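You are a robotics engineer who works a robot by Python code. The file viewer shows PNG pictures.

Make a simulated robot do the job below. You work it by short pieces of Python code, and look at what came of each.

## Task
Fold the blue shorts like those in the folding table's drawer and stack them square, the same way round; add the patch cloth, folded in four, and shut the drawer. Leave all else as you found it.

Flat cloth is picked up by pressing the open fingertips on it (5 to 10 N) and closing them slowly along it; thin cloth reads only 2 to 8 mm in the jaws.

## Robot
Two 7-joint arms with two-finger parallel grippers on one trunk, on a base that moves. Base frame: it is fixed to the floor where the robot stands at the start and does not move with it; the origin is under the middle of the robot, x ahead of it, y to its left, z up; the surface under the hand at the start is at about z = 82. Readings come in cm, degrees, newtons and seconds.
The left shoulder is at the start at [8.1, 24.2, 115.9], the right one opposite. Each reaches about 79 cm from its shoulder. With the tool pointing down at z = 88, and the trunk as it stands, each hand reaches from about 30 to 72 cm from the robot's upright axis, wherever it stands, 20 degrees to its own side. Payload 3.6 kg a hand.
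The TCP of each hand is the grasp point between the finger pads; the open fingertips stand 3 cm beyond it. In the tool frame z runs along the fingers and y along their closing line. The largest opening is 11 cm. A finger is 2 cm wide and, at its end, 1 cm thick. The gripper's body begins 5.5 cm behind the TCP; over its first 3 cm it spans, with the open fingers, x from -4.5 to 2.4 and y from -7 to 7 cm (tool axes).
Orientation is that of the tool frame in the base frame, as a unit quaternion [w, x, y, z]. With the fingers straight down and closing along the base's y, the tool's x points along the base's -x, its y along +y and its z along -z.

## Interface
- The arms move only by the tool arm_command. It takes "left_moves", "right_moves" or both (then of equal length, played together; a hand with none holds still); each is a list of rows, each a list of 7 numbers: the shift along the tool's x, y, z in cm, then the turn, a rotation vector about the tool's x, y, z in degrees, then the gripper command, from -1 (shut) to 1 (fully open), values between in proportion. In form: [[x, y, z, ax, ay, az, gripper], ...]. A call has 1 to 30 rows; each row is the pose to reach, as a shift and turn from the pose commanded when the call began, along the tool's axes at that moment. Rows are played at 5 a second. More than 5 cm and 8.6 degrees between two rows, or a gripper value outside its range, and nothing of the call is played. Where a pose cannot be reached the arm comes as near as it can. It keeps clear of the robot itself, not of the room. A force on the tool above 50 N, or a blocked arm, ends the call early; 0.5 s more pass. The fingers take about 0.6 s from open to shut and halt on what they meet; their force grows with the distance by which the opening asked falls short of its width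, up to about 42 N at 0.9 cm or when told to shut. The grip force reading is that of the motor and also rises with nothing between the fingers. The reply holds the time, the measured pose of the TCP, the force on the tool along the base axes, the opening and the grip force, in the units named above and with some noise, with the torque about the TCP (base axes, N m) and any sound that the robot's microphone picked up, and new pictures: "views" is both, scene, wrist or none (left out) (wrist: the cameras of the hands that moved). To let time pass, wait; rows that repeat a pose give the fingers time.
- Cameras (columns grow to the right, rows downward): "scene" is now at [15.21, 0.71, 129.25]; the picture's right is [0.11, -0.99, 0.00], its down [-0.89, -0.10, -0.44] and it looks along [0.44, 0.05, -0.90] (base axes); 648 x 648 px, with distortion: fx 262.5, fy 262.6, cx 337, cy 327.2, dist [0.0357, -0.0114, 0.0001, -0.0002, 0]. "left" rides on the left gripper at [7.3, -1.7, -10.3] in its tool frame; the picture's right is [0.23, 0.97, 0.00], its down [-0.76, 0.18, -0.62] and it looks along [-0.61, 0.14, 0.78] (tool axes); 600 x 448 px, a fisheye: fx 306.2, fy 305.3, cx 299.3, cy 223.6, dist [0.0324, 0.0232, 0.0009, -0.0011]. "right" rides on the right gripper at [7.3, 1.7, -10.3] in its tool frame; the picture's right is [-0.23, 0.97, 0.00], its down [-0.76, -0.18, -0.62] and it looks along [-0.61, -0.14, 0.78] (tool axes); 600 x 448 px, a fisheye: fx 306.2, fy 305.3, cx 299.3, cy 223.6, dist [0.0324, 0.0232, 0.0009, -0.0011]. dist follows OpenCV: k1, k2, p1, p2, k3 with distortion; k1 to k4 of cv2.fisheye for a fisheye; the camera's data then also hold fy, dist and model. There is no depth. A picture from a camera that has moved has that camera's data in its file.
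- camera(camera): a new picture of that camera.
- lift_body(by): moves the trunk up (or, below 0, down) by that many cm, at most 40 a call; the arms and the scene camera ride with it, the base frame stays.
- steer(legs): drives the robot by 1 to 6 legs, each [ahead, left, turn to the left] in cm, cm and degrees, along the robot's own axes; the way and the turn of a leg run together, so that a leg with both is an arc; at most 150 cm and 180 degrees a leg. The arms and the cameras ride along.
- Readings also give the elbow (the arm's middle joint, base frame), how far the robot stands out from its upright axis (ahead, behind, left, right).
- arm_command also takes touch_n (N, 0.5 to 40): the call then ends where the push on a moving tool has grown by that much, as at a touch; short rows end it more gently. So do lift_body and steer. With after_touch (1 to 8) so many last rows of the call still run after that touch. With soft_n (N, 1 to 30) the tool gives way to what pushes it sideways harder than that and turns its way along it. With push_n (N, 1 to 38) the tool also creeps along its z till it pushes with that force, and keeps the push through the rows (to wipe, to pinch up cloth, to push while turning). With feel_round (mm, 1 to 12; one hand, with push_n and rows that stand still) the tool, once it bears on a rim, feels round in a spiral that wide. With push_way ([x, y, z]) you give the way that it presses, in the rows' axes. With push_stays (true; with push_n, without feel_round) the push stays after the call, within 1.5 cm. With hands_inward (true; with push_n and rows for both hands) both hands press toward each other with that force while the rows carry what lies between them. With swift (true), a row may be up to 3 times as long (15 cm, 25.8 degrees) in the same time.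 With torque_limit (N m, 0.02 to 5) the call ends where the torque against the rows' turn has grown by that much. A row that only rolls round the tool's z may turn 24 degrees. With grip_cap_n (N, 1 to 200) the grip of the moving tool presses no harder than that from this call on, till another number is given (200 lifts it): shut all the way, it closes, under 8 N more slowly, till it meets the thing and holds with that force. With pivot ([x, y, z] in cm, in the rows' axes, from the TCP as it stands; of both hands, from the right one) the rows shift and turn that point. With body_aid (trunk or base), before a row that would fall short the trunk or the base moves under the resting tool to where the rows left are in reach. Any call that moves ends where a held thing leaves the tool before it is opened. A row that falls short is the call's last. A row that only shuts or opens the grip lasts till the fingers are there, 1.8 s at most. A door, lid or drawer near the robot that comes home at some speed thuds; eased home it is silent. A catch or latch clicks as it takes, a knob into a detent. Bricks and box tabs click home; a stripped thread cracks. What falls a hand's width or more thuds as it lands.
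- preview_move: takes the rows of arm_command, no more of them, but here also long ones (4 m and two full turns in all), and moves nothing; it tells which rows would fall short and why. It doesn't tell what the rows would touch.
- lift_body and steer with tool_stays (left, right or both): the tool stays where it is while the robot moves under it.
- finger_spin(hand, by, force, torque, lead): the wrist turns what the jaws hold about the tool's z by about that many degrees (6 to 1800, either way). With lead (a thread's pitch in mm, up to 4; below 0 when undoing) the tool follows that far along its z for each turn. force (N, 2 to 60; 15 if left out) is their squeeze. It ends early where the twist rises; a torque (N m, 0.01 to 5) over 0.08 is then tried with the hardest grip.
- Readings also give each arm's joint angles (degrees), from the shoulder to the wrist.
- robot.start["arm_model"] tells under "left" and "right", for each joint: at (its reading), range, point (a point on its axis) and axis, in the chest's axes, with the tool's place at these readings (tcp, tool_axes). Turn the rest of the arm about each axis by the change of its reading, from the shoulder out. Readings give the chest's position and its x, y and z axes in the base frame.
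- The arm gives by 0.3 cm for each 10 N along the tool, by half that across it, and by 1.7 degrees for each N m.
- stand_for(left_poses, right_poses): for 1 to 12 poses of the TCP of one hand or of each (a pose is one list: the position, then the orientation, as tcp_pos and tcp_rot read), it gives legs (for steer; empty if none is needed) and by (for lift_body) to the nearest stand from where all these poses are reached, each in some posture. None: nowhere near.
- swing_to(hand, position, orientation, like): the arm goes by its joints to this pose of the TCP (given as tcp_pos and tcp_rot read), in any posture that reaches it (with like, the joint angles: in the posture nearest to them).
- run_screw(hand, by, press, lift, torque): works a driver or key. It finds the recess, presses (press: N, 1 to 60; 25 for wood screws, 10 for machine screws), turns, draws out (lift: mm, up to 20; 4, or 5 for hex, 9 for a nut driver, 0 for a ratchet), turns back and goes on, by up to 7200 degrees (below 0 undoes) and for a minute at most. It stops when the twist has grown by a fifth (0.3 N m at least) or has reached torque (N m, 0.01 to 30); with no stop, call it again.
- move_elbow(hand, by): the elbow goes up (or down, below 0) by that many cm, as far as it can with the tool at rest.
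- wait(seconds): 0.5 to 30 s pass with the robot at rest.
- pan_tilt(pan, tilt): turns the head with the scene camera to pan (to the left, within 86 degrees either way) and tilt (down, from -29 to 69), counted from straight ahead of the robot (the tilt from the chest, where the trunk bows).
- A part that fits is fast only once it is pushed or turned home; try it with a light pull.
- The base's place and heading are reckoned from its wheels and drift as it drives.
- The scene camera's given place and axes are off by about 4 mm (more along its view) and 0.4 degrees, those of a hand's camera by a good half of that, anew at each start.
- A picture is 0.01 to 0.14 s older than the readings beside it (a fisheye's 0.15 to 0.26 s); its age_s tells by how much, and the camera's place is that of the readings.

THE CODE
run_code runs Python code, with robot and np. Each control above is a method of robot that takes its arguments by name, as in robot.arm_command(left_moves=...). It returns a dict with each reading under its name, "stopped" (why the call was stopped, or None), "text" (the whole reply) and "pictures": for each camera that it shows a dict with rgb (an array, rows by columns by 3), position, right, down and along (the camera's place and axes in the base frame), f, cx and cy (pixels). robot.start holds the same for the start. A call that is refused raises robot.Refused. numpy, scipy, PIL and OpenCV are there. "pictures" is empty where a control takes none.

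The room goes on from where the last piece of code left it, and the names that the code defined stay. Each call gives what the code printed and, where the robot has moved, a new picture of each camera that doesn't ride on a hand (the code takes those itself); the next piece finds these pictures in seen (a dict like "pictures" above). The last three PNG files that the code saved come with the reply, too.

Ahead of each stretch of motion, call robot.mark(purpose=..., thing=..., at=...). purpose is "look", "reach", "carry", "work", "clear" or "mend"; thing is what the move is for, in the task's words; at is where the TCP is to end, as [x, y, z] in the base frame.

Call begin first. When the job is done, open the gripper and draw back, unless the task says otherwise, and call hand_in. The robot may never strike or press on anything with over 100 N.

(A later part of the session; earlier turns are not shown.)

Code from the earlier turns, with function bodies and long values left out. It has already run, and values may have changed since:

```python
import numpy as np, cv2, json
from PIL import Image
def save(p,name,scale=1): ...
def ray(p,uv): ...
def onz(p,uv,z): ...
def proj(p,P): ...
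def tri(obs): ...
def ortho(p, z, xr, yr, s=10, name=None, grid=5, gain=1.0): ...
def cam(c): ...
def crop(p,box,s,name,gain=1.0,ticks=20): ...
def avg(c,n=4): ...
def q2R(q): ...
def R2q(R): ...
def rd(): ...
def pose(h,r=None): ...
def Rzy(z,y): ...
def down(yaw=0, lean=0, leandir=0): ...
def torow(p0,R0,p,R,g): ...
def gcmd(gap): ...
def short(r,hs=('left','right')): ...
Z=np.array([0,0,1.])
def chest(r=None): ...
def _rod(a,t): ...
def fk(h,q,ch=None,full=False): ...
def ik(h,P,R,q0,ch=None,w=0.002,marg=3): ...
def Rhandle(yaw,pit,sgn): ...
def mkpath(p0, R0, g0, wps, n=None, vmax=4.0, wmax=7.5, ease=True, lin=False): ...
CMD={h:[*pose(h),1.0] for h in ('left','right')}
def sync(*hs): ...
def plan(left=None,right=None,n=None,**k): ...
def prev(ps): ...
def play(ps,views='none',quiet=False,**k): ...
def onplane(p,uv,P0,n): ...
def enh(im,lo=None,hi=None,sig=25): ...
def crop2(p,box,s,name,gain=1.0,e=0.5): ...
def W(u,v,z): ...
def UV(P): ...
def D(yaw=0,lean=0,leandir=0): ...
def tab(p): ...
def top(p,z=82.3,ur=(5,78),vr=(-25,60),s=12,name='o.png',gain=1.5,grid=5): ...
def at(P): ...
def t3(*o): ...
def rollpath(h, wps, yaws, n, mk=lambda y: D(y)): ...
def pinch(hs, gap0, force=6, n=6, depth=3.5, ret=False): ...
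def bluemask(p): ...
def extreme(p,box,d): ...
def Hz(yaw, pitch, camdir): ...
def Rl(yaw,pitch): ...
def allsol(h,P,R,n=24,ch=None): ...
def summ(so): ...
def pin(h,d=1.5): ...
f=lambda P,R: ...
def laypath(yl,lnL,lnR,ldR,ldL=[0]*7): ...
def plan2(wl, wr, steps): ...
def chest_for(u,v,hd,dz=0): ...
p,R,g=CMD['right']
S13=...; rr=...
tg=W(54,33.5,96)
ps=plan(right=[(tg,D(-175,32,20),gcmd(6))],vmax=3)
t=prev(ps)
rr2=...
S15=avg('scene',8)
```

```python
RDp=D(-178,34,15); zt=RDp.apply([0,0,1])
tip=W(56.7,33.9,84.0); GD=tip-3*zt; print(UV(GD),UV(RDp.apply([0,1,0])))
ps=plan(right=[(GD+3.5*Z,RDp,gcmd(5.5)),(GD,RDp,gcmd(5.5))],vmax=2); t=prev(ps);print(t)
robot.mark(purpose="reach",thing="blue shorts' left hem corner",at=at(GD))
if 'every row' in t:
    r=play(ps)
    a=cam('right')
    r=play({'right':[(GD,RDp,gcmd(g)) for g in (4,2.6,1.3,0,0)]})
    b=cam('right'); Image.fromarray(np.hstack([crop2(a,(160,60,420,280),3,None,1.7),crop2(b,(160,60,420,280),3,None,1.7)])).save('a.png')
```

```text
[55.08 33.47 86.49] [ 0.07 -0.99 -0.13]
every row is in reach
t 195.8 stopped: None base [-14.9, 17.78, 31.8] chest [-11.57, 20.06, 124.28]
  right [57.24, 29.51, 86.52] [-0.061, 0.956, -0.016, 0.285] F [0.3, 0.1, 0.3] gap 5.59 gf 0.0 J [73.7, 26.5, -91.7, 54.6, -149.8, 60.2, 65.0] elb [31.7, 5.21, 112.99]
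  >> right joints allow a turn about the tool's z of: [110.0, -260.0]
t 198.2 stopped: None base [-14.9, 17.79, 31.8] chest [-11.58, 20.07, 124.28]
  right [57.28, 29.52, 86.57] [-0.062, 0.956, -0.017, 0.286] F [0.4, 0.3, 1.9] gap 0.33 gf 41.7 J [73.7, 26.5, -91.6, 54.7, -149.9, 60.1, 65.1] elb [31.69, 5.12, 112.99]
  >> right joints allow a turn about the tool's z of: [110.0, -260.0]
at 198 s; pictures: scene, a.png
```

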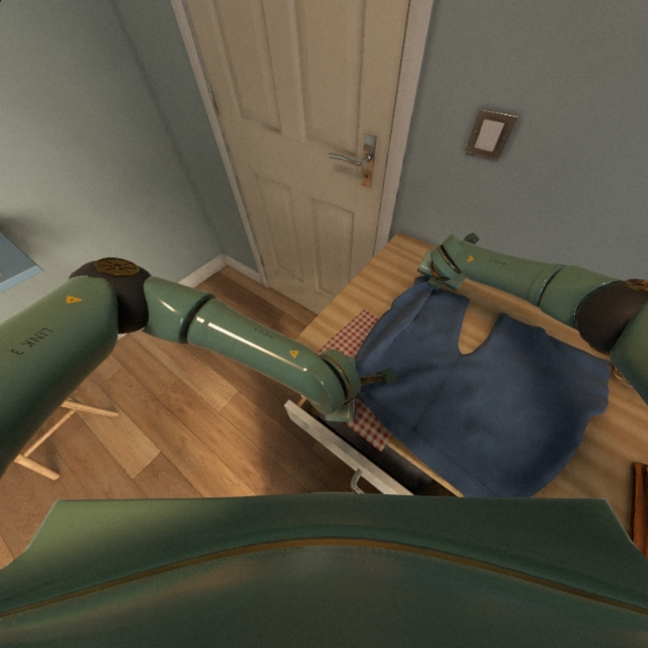

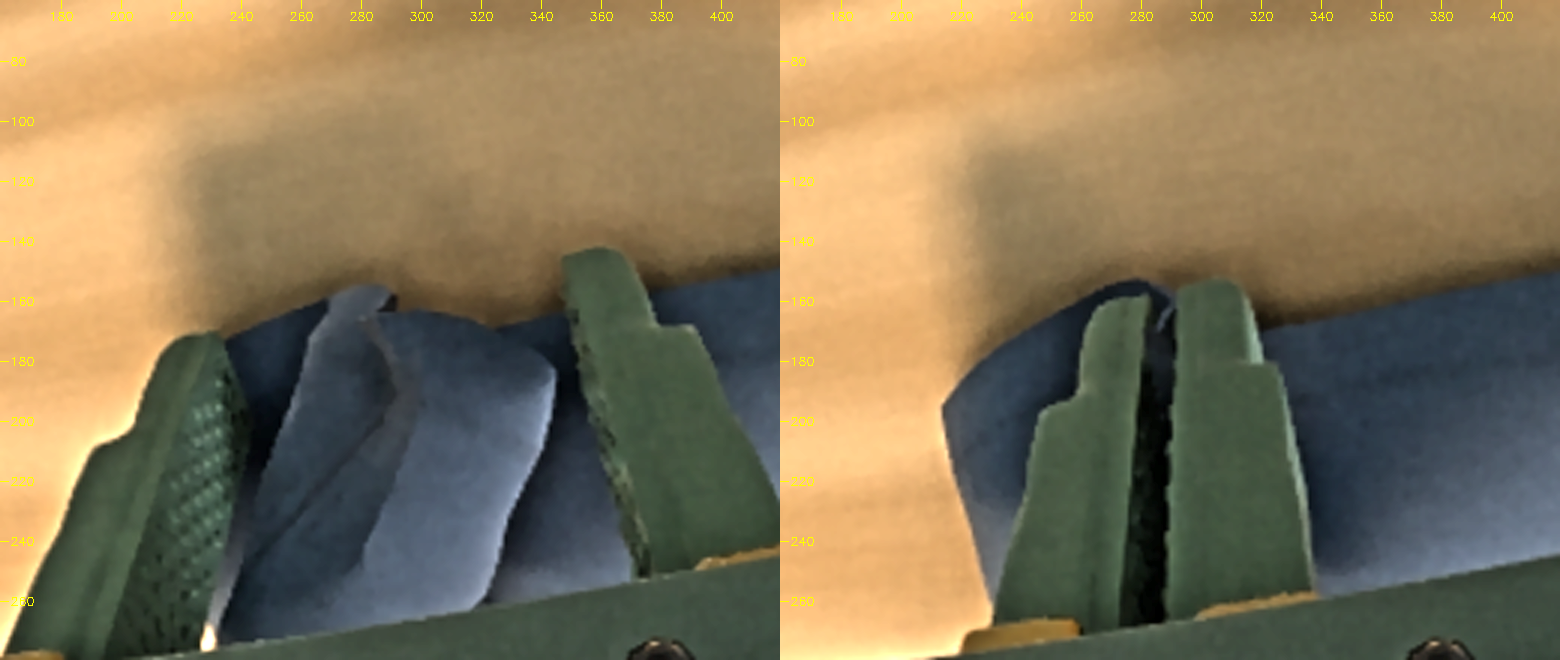

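```python
fl=lambda P,R:(P-R.apply([0,0,1.5]),R,-1)
print(UV(pin('left')),UV(pin('right')))
wl=[fl(W(13.8,32.3,90.5),D(110,22,5)),fl(W(13.5,26.5,96),D(98,25,10))]
wr=[fl(W(55.8,35.5,94),D(-175,36,18)),fl(W(55.8,33.5,104),D(-165,38,22))]
ps=plan2(wl,wr,[5,5]); t=prev(ps);print(t)
robot.mark(purpose="work",thing="blue shorts",at=at(W(55,-7,88)))
if 'every row' in t:
    r=play(ps)
    s=cam('scene'); crop2(s,(300,180,648,520),3,'b.png',1.6)
    l=cam('left');rr=cam('right')
    Image.fromarray(np.hstack([crop2(l,(0,0,600,300),1.5,None,1.8),crop2(rr,(0,0,600,300),1.5,None,1.8)])).save('a.png')
```

```text
[14.  34.  84.8] [55.89 33.68 85.24]
left hand would fall short: row 8, 9, 10 (row 8: the arm would meet the robot's body; short by 0.3 cm and 0.0 degrees; the last pose is in reach with the trunk moved by 10.0 cm; with body_aid the robot looks for a place from which the rows are in reach)
at 198 s; pictures: scene
```

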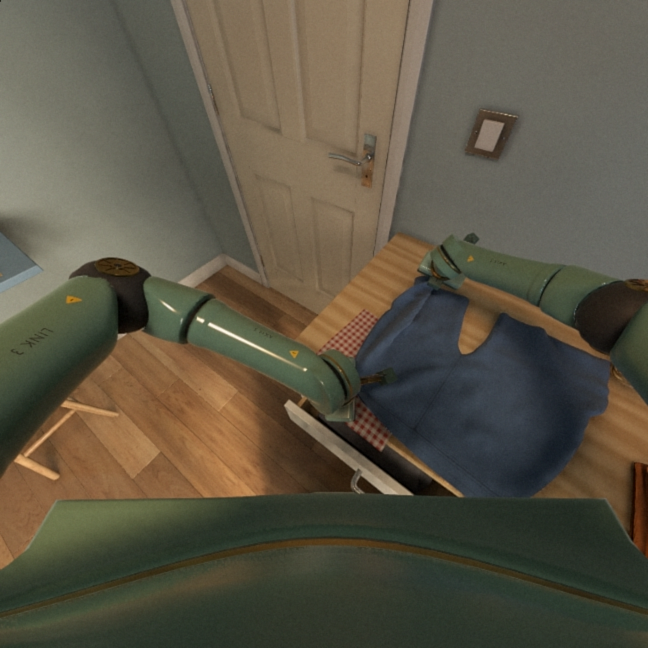

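```python
for ln,yw,v,z in ((12,105,26.5,96),(5,110,26.5,96),(10,108,28.5,94.5)):
    wl=[fl(W(13.8,32.5,90),D(112,(20+ln)/2,0)),fl(W(13.8,v,z),D(yw,ln,0))]
    ps=plan2(wl,wr,[5,5]); t=prev(ps);print(t[:200])
    if 'every row' in t: break
robot.mark(purpose="work",thing="blue shorts",at=at(W(55,-7,88)))
if 'every row' in t:
    r=play(ps)
    s=cam('scene'); crop2(s,(300,180,648,520),3,'b.png',1.6)
    l=cam('left');rr=cam('right')
    Image.fromarray(np.hstack([crop2(l,(0,0,600,300),1.5,None,1.8),crop2(rr,(0,0,600,300),1.5,None,1.8)])).save('a.png')
```

```text
every row is in reach
t 200.7 stopped: None base [-14.9, 17.78, 31.8] chest [-11.57, 20.05, 124.28]
  left [15.28, 26.0, 97.54] [-0.067, 0.775, -0.623, 0.084] F [2.5, 0.6, -0.7] gap 0.37 gf 10.8 J [96.8, -4.3, -105.8, 112.8, 97.8, -88.6, -142.2] elb [6.3, 53.48, 123.8]
  right [57.11, 29.21, 105.17] [-0.07, 0.942, 0.089, 0.316] F [-0.7, -0.3, -0.8] gap 0.33 gf 41.9 J [93.0, 39.2, -92.6, 78.9, -146.0, 76.3, 48.2] elb [34.11, -0.7, 122.68]
  >> left joints allow a turn about the tool's z of: [30.0, -320.0]
  >> right joints allow a turn about the tool's z of: [140.0, -240.0]
at 201 s; pictures: scene, b.png, a.png
```

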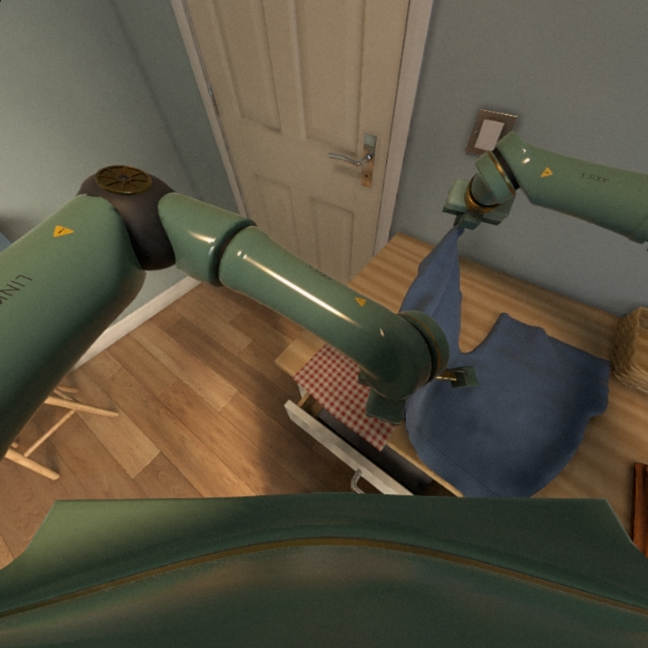

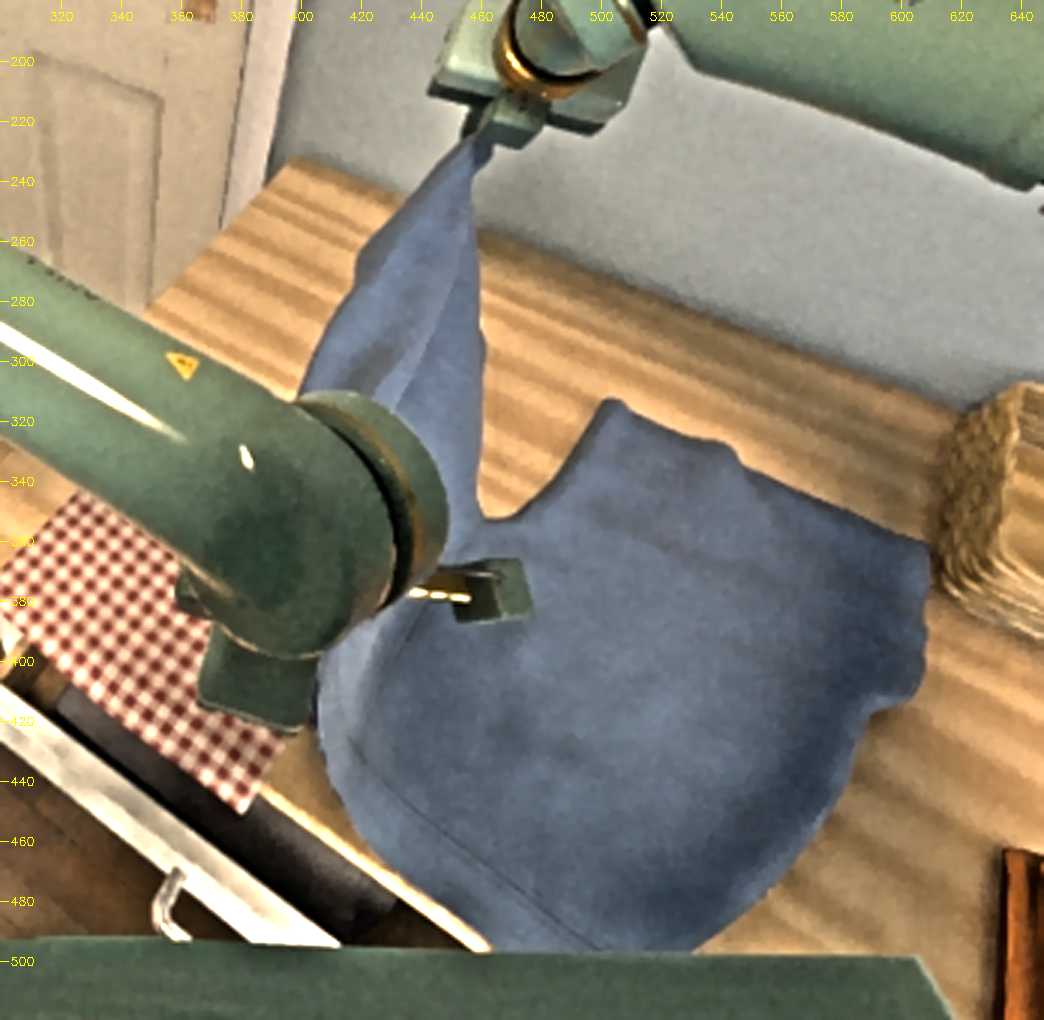

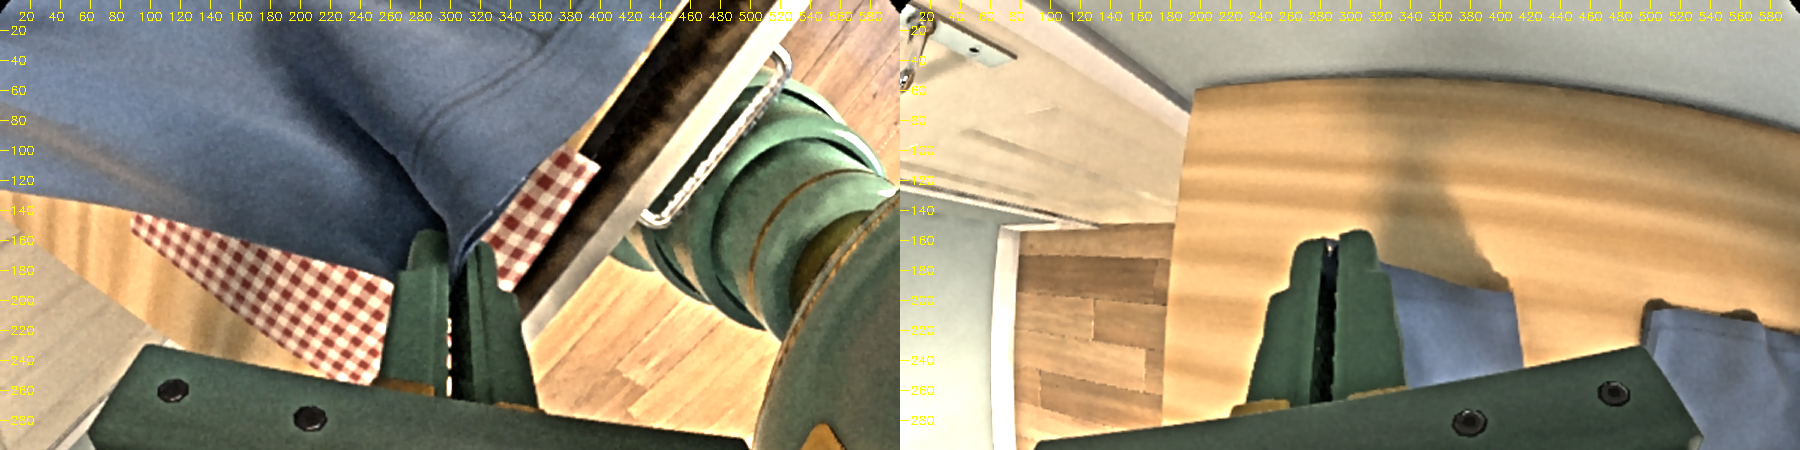

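```python
r=robot.steer(legs=[[0,0,-20]]); short(r); sync()
print(UV(pin('left')),UV(pin('right')),UV([*r['robot x, y, heading'][:2],0]))
s=cam('scene'); top(s,83,name='a.png')
if not r['stopped']:
    r=robot.steer(legs=[[0,-4,-25]],tool_stays='both'); short(r); sync()
    print(UV(pin('left')),UV(pin('right')),UV([*r['robot x, y, heading'][:2],0]))
    s=cam('scene'); top(s,83,name='b.png')
```

```text
t 202.8 stopped: None base [-14.68, 18.15, 12.0] chest [-11.05, 18.9, 124.28]
  left [16.23, 15.33, 97.52] [0.05, -0.655, 0.748, -0.095] F [1.8, 0.0, -0.8] gap 0.37 gf 10.8 J [96.7, -4.2, -105.8, 112.9, 97.8, -88.6, -142.3] elb [17.19, 44.21, 123.79]
  right [56.56, 4.03, 105.15] [-0.014, 0.943, -0.074, 0.324] F [-0.4, 0.4, -0.8] gap 0.33 gf 41.7 J [92.9, 39.3, -92.5, 79.0, -145.9, 76.2, 48.1] elb [24.7, -16.19, 122.68]
[15.43 16.33 96.05] [ 57.06   8.   103.97] [-15.91  17.08   0.  ]
t 207.0 stopped: None base [-14.59, 15.05, -7.7] chest [-10.85, 14.43, 124.28]
  left [16.27, 15.29, 97.56] [0.054, -0.655, 0.748, -0.095] F [2.0, -0.9, -0.7] gap 0.37 gf 10.8 J [101.9, 16.9, -113.1, 133.5, 92.7, -88.6, -122.7] elb [25.52, 40.4, 126.2]
  right [56.62, 4.07, 105.12] [-0.014, 0.943, -0.074, 0.325] F [-0.6, 0.1, -0.6] gap 0.33 gf 42.5 J [91.1, -5.1, -88.0, 34.6, -137.1, 66.9, 30.4] elb [18.99, -8.29, 121.7]
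  >> cut short: leg 1
[15.48 16.3  96.1 ] [ 57.12   8.04 103.94] [-15.6  14.    0. ]
at 207 s; pictures: scene, a.png, b.png
```

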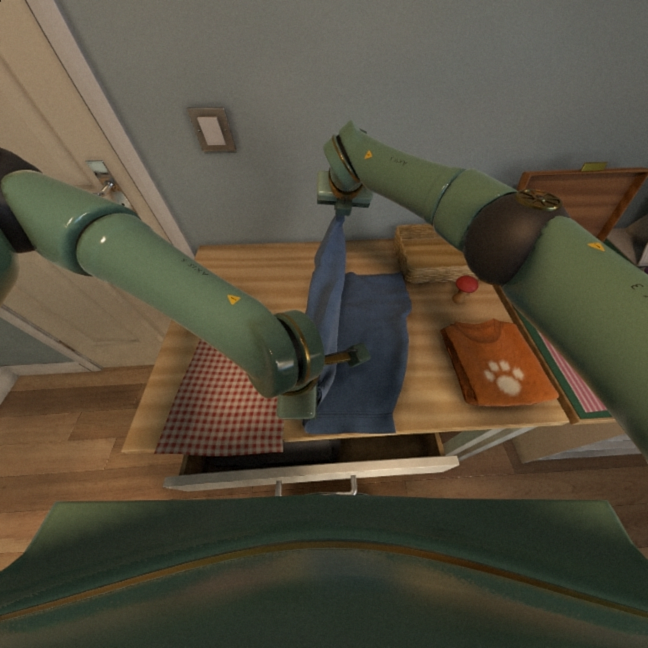

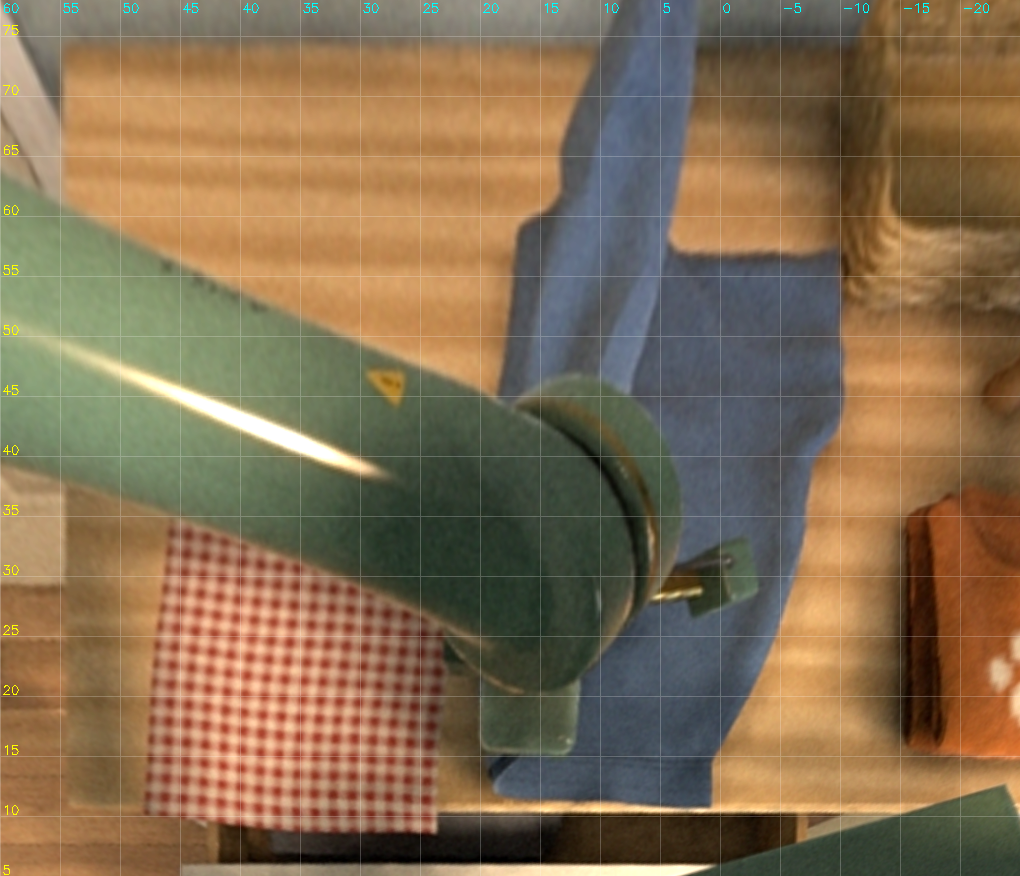

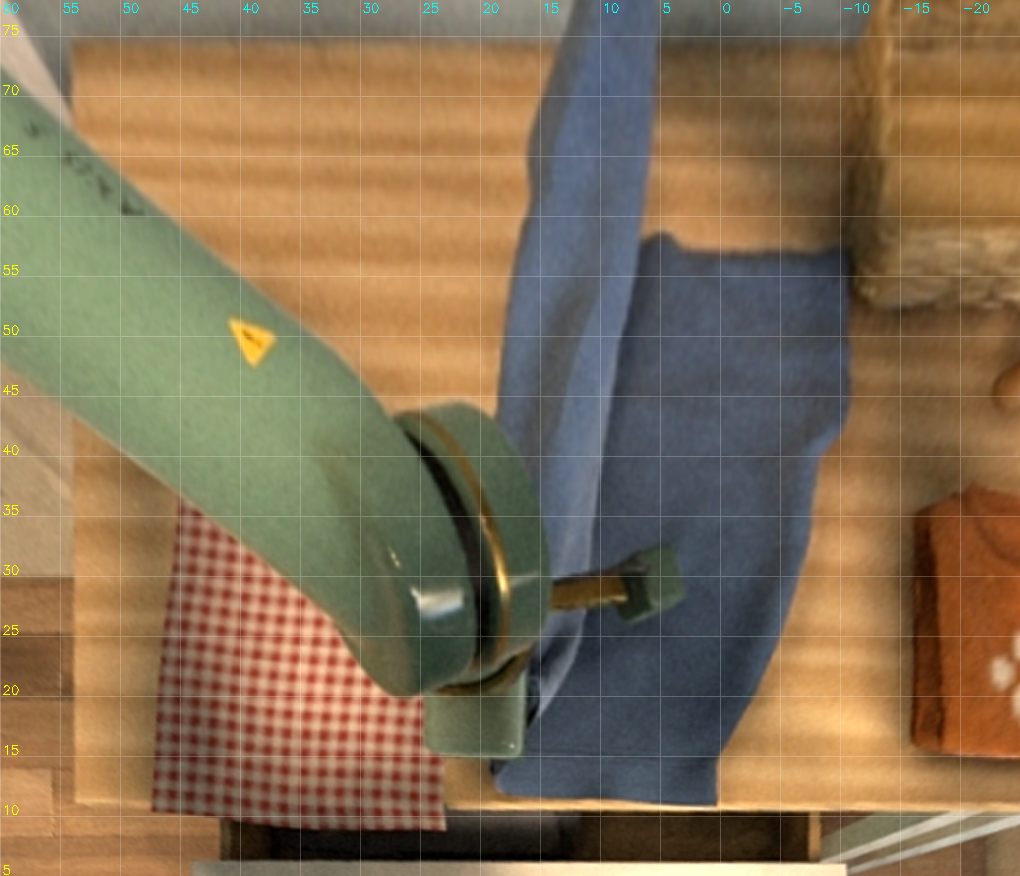

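```python
ok=None
for yw,ln,ld in ((5,35,0),(15,35,0),(20,40,0),(25,30,0),(30,35,0),(35,20,0),(45,20,0)):
    wl=[fl(W(14,9,93),D((85+yw)/2-5,(12+ln)/2-4,ld)),fl(W(13.3,3.5,86.5),D(yw,ln,ld))]
    wr=[fl(W(56.3,-2.5,96.5),D(-182,42,0)),fl(W(56,-7.3,87),D(-180,46,0))]
    ps=plan2(wl,wr,[7,6]); t=prev(ps);print(yw,ln,t[:330])
    if 'every row' in t: ok=ps;break
```

```text
5 35 left hand would fall short: row 5, 6, 7, 8, 9, 10, 11, 12, 13 (row 5: the arm would meet the robot's body; short by 0.5 cm and 3.0 degrees; the last pose is in reach with the trunk moved by 5.0 cm; with body_aid the robot looks for a place from which the rows are in reach)
15 35 left hand would fall short: row 5, 6, 7, 8, 9, 10, 11, 12, 13 (row 5: the arm would meet the robot's body; short by 0.5 cm and 3.0 degrees; the last pose is in reach with the trunk moved by 5.0 cm; with body_aid the robot looks for a place from which the rows are in reach)
20 40 left hand would fall short: row 5, 6, 7, 8, 9, 10, 11, 12, 13 (row 5: the arm would meet the robot's body; short by 1.5 cm and 7.0 degrees; the last pose is in reach with the trunk moved by 10.0 cm; with body_aid the robot looks for a place from which the rows are in reach)
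25 30 left hand would fall short: row 7, 8, 9, 10, 11, 12, 13 (row 7: the arm would meet the robot's body; short by 1.3 cm and 6.0 degrees; the last pose is in reach with the trunk moved by 5.0 cm; with body_aid the robot looks for a place from which the rows are in reach)
30 35 left hand would fall short: row 5, 6, 7, 8, 9, 10, 11, 12, 13 (row 5: the arm would meet the robot's body; short by 0.6 cm and 3.0 degrees; the last pose is in reach with the trunk moved by 5.0 cm; with body_aid the robot looks for a place from which the rows are in reach)
35 20 every row is in reach
at 207 s; pictures: scene
```

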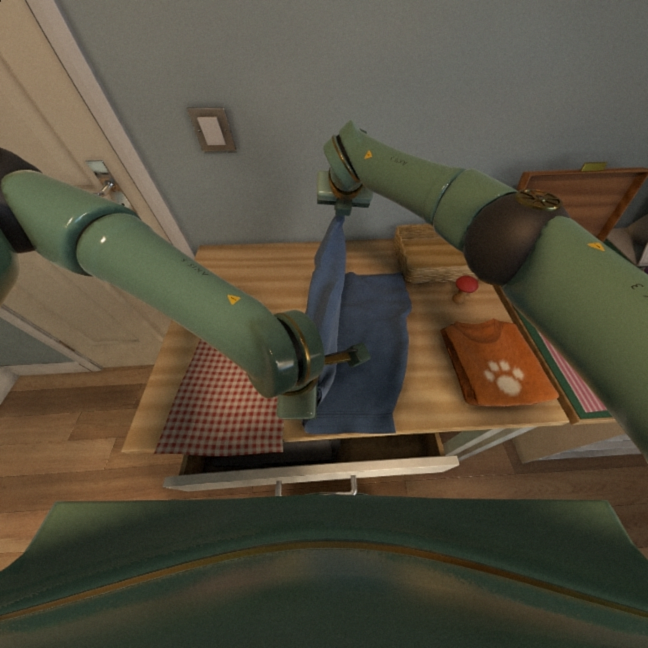

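```python
for yw,ln,ld in ((-10,25,45),(0,24,35),(5,22,20),(10,22,0),(15,22,15),(20,22,0),(28,20,0),(35,20,0)):
    wl=[fl(W(14,9,93),D((85+yw)/2,13,ld)),fl(W(13.3,3.5,86.5),D(yw,ln,ld))]
    ps=plan2(wl,wr,[7,7]); t=prev(ps);print(yw,ln,ld,t[:150])
    if 'every row' in t: ok=ps;break
robot.mark(purpose="work",thing="blue shorts",at=at(ok['right'][-1][0]))
r=play(ok)
s=avg('scene',3); top(s,83.5,name='b.png')
l=cam('left');rr=cam('right')
Image.fromarray(np.hstack([crop2(l,(0,0,600,300),1.5,None,1.8),crop2(rr,(0,0,600,300),1.5,None,1.8)])).save('a.png')
```

```text
-10 25 45 left hand would fall short: row 12, 13, 14 (row 12: joint 6, 7 at its end (1 is at the shoulder); short by 0.9 cm and 5.0 degrees; another posture of 
0 24 35 left hand would fall short: row 13, 14 (row 13: joint 6, 7 at its end (1 is at the shoulder); short by 1.1 cm and 5.0 degrees; another posture of the 
5 22 20 left hand would fall short: row 13, 14 (row 13: joint 6, 7 at its end (1 is at the shoulder); short by 1.2 cm and 5.0 degrees; another posture of the 
10 22 0 left hand would fall short: row 12, 13, 14 (row 12: joint 7 at its end (1 is at the shoulder); short by 1.2 cm and 5.0 degrees; another posture of the
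15 22 15 left hand would fall short: row 13, 14 (row 13: joint 6, 7 at its end (1 is at the shoulder); short by 0.5 cm and 2.0 degrees; the last pose is in rea
20 22 0 left hand would fall short: row 14 (row 14: joint 2, 7 at its end (1 is at the shoulder); short by 1.0 cm and 4.0 degrees; another posture of the arm 
28 20 0 every row is in reach
t 210.6 stopped: None base [-14.59, 15.05, -7.7] chest [-10.85, 14.45, 124.31]
  left [13.04, 2.6, 88.04] [0.168, -0.206, 0.963, -0.047] F [2.0, 0.1, -0.4] gap 0.37 gf 10.5 J [86.5, -13.7, -119.0, 104.5, 86.4, -95.9, -170.5] elb [21.8, 24.5, 118.0]
  right [54.29, -11.0, 88.02] [0.012, 0.92, -0.031, 0.391] F [-1.4, 0.5, -0.2] gap 0.33 gf 41.6 J [72.1, 15.1, -89.5, 45.7, -151.5, 39.4, 44.2] elb [15.1, -18.78, 111.69]
  >> left joints allow a turn about the tool's z of: [0.0, -340.0]
  >> right joints allow a turn about the tool's z of: [140.0, -250.0]
at 211 s; pictures: scene, b.png, a.png
```

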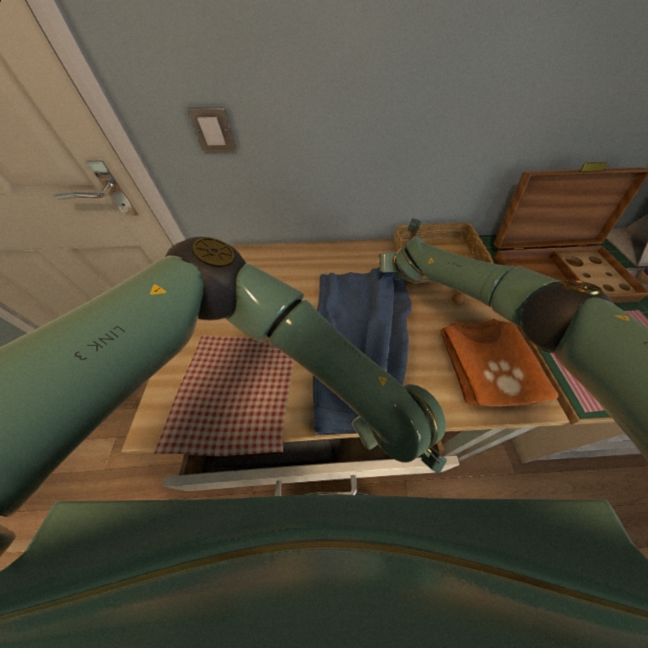

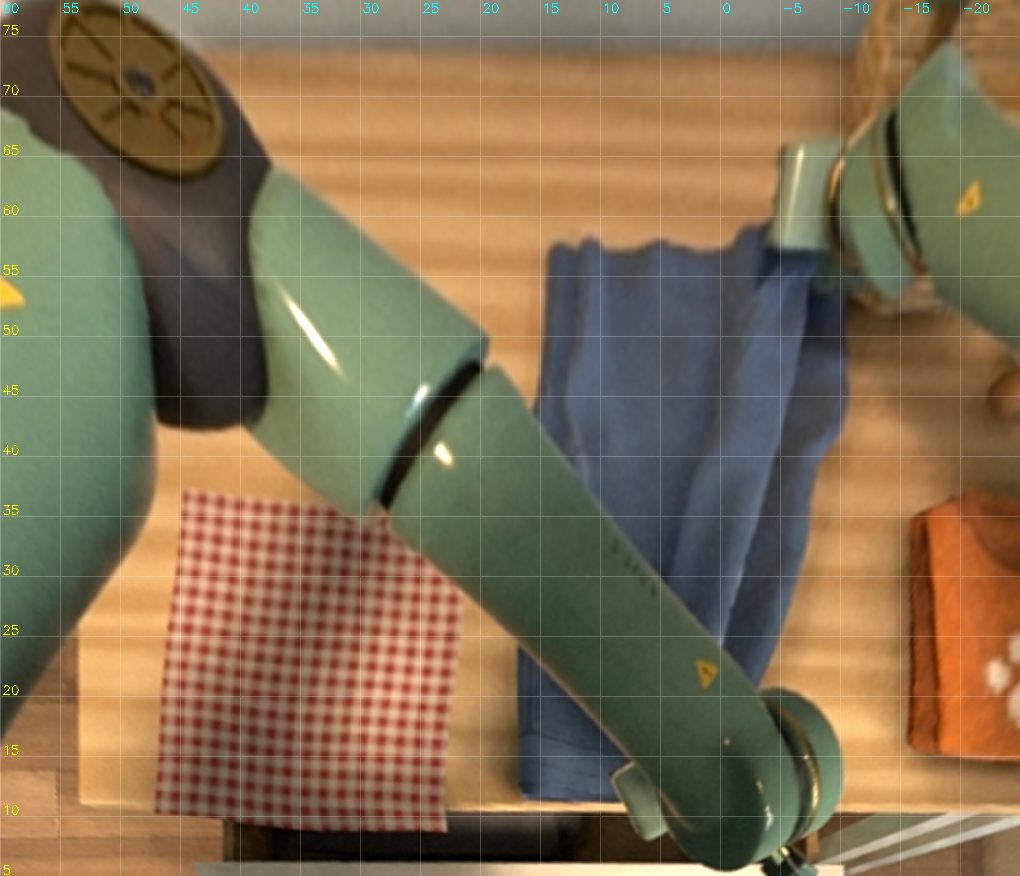

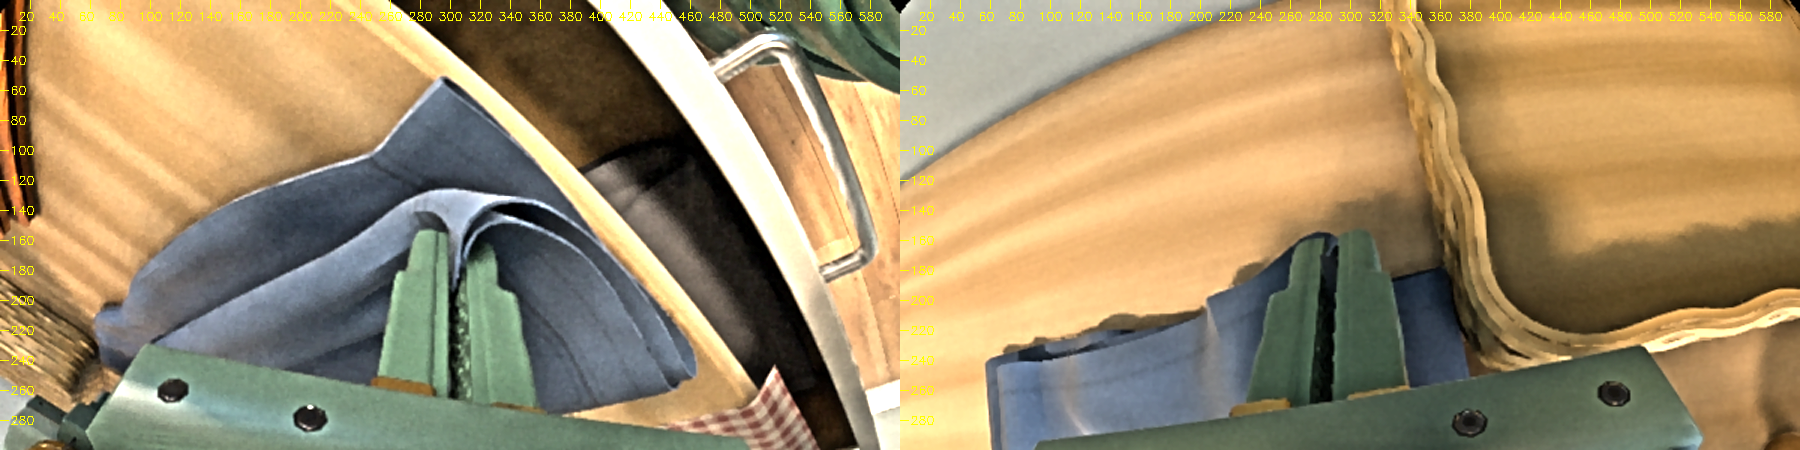

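```python
pl,Rl_,_=CMD['left']; pr,Rr_,_=CMD['right']
wl=[(pl+W(0,2.5,2.5),Rl_,-1),(pl+W(0.3,3.0,-0.5),Rl_,-1)]
wr=[(pr+W(0,1.2,2.5),Rr_,-1),(pr+W(0,1.2,-0.6),Rr_,-1)]
ps=plan2(wl,wr,[3,3]); t=prev(ps);print(t)
robot.mark(purpose="mend",thing="blue shorts",at=at(wl[-1][0]))
r=play(ps)
s=avg('scene',3); top(s,83.5,name='b.png')
l=cam('left');rr=cam('right')
Image.fromarray(np.hstack([crop2(l,(0,0,600,300),1.5,None,1.8),crop2(rr,(0,0,600,300),1.5,None,1.8)])).save('a.png')
```

```text
left hand would fall short: row 1, 2, 3, 4, 5, 6 (row 1: the arm would meet the robot's body; short by 0.3 cm and 0.0 degrees; another posture of the arm reaches the last pose; with body_aid the robot looks for a place from which the rows are in reach)
t 211.5 stopped: None base [-14.59, 15.05, -7.7] chest [-10.85, 14.42, 124.3]
  left [13.08, 3.48, 89.13] [0.167, -0.207, 0.963, -0.049] F [2.2, -0.2, -0.4] gap 0.37 gf 10.3 J [88.5, -12.2, -118.3, 107.8, 87.4, -96.5, -169.2] elb [22.29, 25.1, 118.91]
  right [54.26, -10.47, 89.43] [0.012, 0.92, -0.032, 0.39] F [-0.9, 0.2, -0.3] gap 0.33 gf 42.2 J [73.5, 16.1, -89.7, 49.2, -152.4, 42.4, 44.6] elb [15.17, -19.4, 112.4]
  >> left hand out of reach, approached as far as the arm can: row 1 (row 1: the arm would meet the robot's body; short by 0.3 cm and 0.0 degrees)
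  >> left joints allow a turn about the tool's z of: [0.0, -340.0]
  >> right joints allow a turn about the tool's z of: [140.0, -260.0]
at 212 s; pictures: scene, b.png, a.png
```

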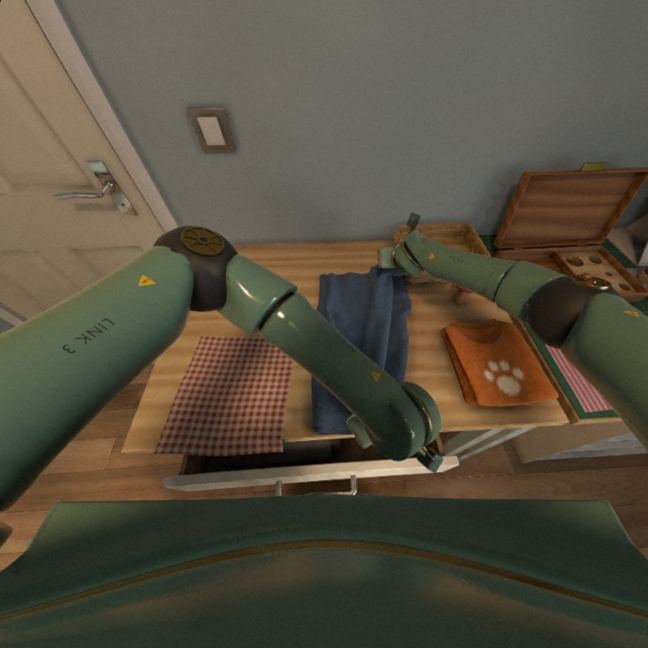

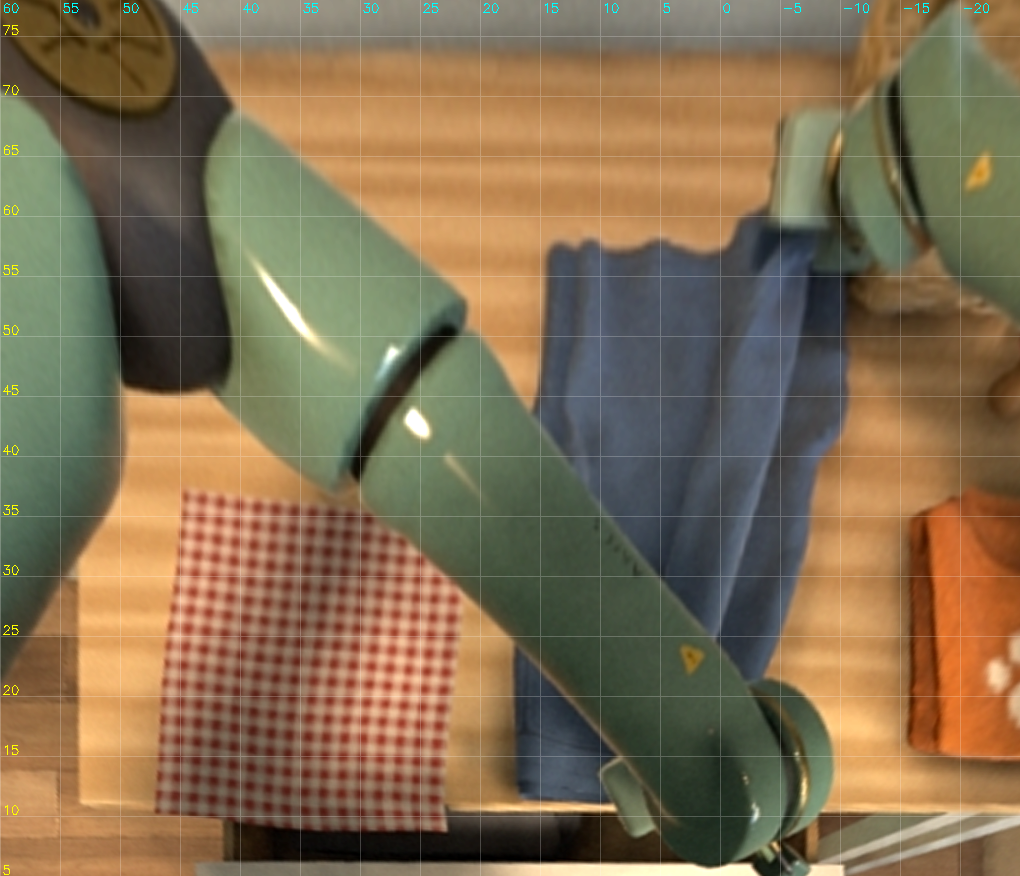

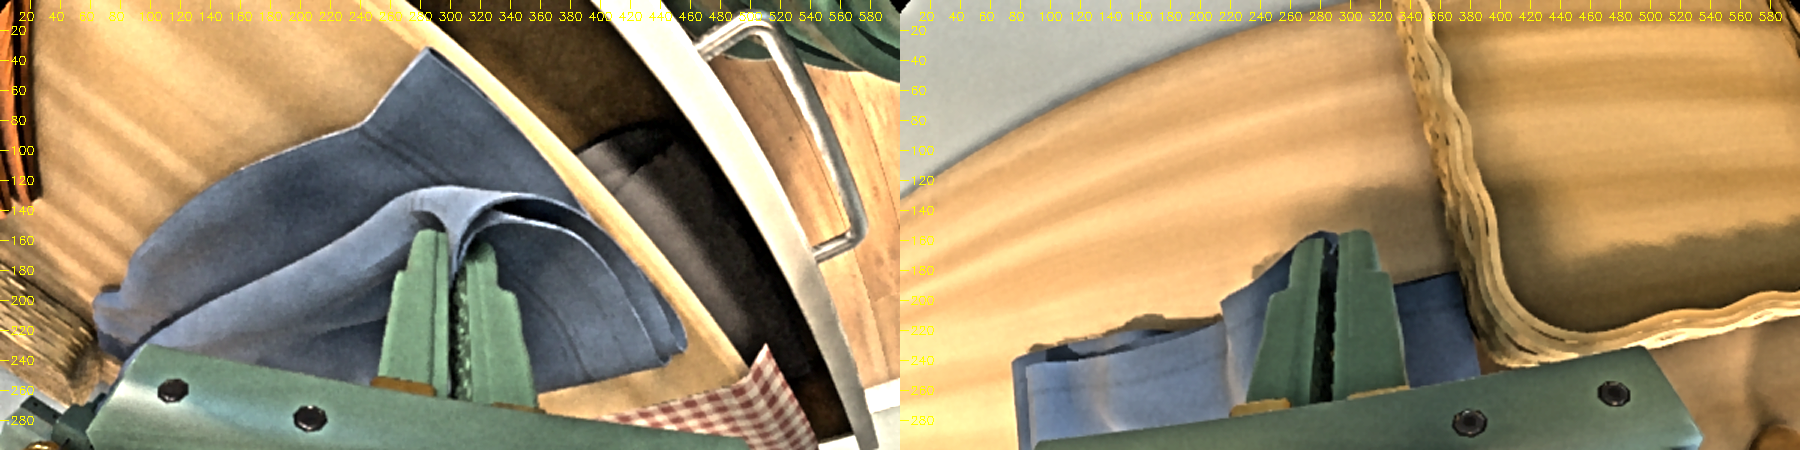

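```python
sync()
def go(ps,**k):
    t=prev(ps)
    if 'every row' not in t: print('NOT PLAYED:',t[:400]); return None
    r=play(ps,**k)
    if 'out of reach' in r['text']: sync()
    return r
wl=[fl(W(13.8,6.0,88),D(36,13,0)),fl(W(13.8,6.6,86.3),D(38,13,0))]
wr=[(pr+W(0,1.4,1.5),Rr_,-1),(pr+W(0,1.4,-0.6),Rr_,-1)]
r=go(plan2(wl,wr,[2,2]))
s=avg('scene',3); top(s,83.5,name='b.png')
l=cam('left');rr=cam('right')
Image.fromarray(np.hstack([crop2(l,(0,0,600,300),1.5,None,1.8),crop2(rr,(0,0,600,300),1.5,None,1.8)])).save('a.png')
```

```text
t 213.1 stopped: None base [-14.59, 15.05, -7.7] chest [-10.86, 14.45, 124.3]
  left [13.84, 5.69, 87.75] [0.107, -0.287, 0.951, -0.042] F [2.2, -0.9, -0.3] gap 0.37 gf 10.4 J [86.0, -5.1, -117.3, 108.8, 86.7, -91.1, -168.4] elb [23.51, 28.8, 117.59]
  right [54.42, -9.75, 87.48] [0.012, 0.92, -0.032, 0.39] F [-0.8, 0.3, 0.3] gap 0.33 gf 42.5 J [71.4, 12.8, -89.1, 43.4, -152.4, 39.2, 44.6] elb [15.3, -17.62, 111.31]
  >> left joints allow a turn about the tool's z of: [0.0, -340.0]
  >> right joints allow a turn about the tool's z of: [140.0, -250.0]
at 213 s; pictures: scene, b.png, a.png
```

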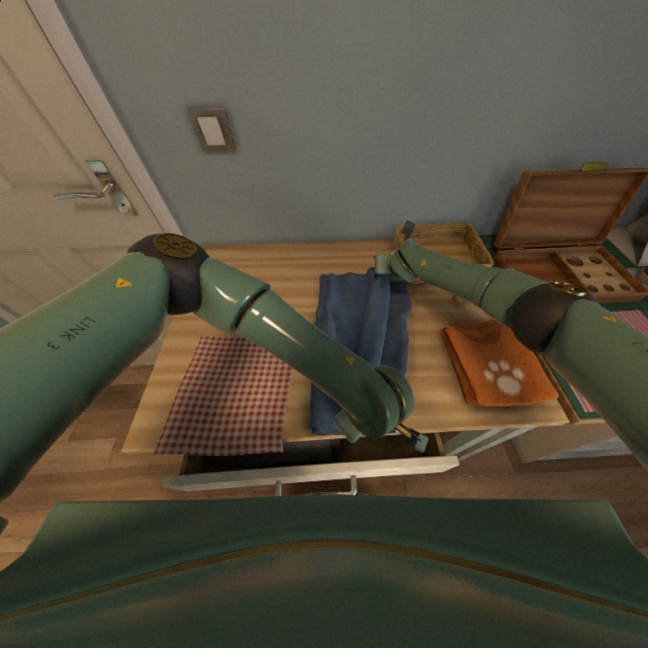

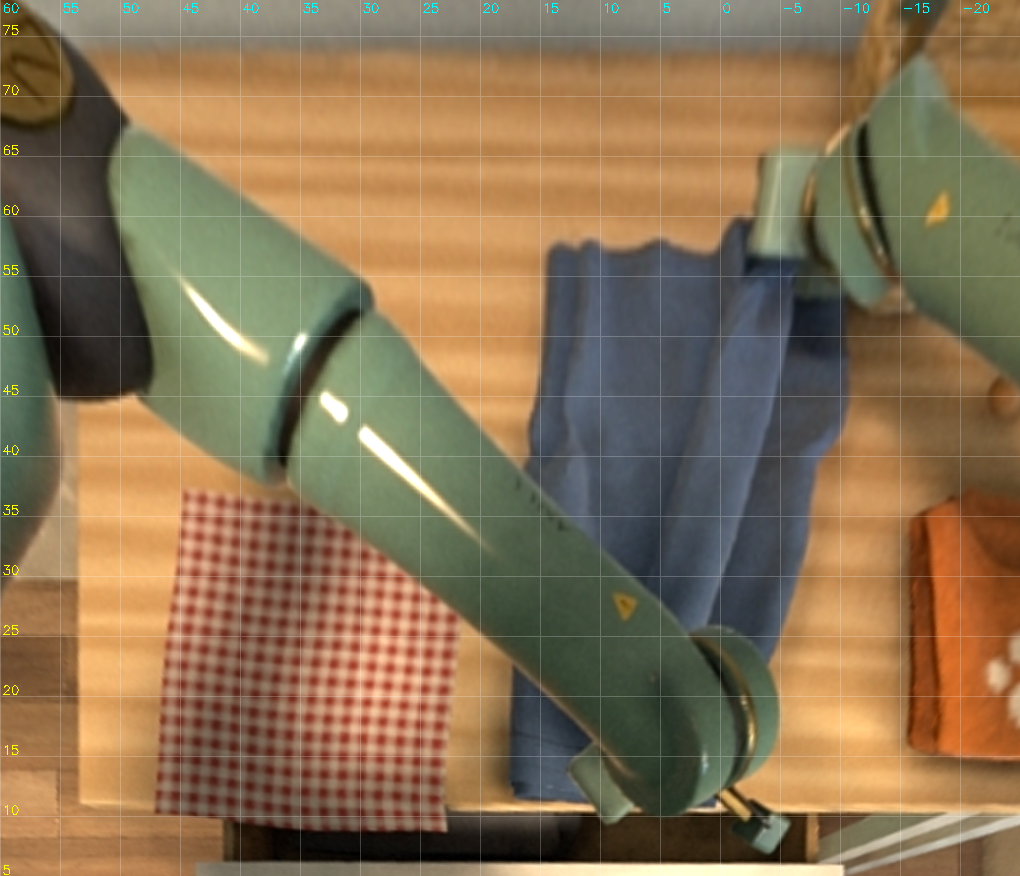

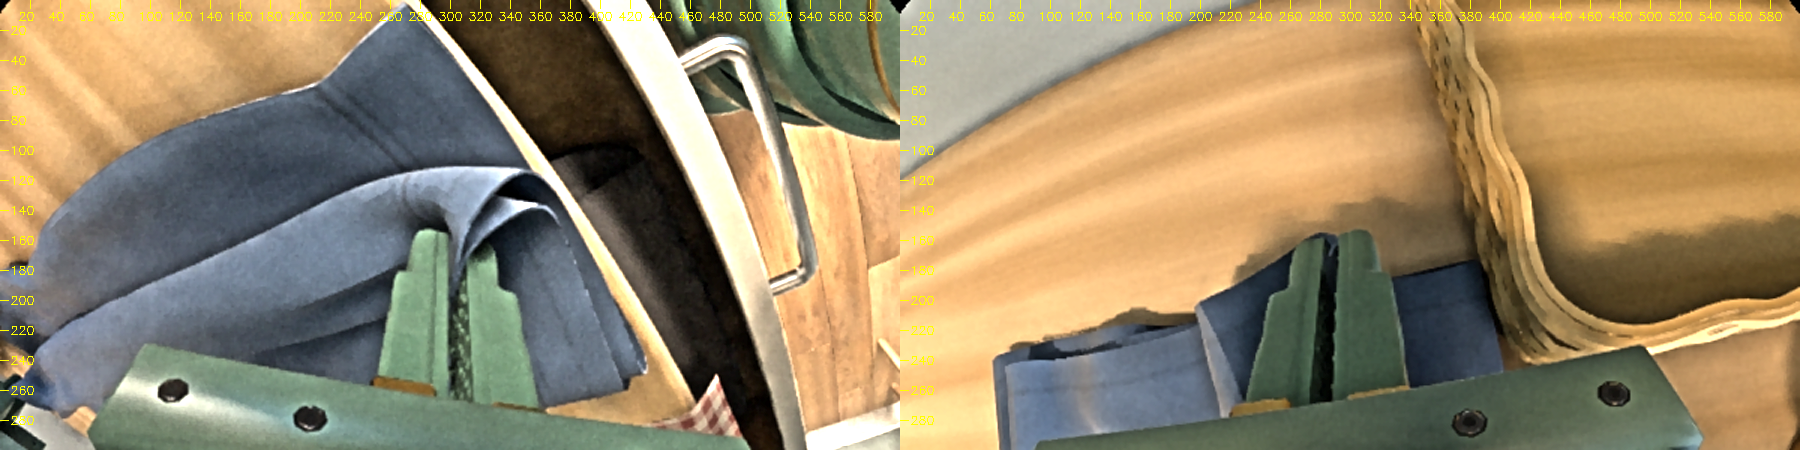

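```python
wl=[fl(W(14.5,12,94),D(60,9,0)),fl(W(15,17.5,97.5),D(75,8,0))]
wr=[fl(W(56,1,98),D(-180,45,3)),fl(W(56,11,106),D(-180,48,8))]
robot.mark(purpose="mend",thing="blue shorts",at=at(W(56,-5,88)))
r=go(plan2(wl,wr,[4,4]))
s=avg('scene',2); top(s,83,name='b.png')
l=cam('left');rr=cam('right')
Image.fromarray(np.hstack([crop2(l,(0,0,600,300),1.5,None,1.8),crop2(rr,(0,0,600,300),1.5,None,1.8)])).save('a.png')
```

```text
t 215.8 stopped: None base [-14.59, 15.05, -7.7] chest [-10.84, 14.45, 124.24]
  left [15.98, 16.42, 99.0] [0.054, -0.578, 0.813, -0.045] F [1.8, -0.4, -0.9] gap 0.37 gf 10.6 J [104.3, 18.1, -111.1, 133.1, 102.1, -89.4, -138.4] elb [25.29, 41.1, 127.49]
  right [55.58, 7.02, 107.02] [-0.041, 0.913, -0.03, 0.404] F [-0.3, 0.1, -0.7] gap 0.33 gf 41.8 J [92.1, 1.8, -92.1, 54.1, -146.1, 61.6, 46.3] elb [19.01, -12.0, 121.89]
  >> left joints allow a turn about the tool's z of: [40.0, -260.0]
  >> right joints allow a turn about the tool's z of: [130.0, -240.0]
at 216 s; pictures: scene, b.png, a.png
```

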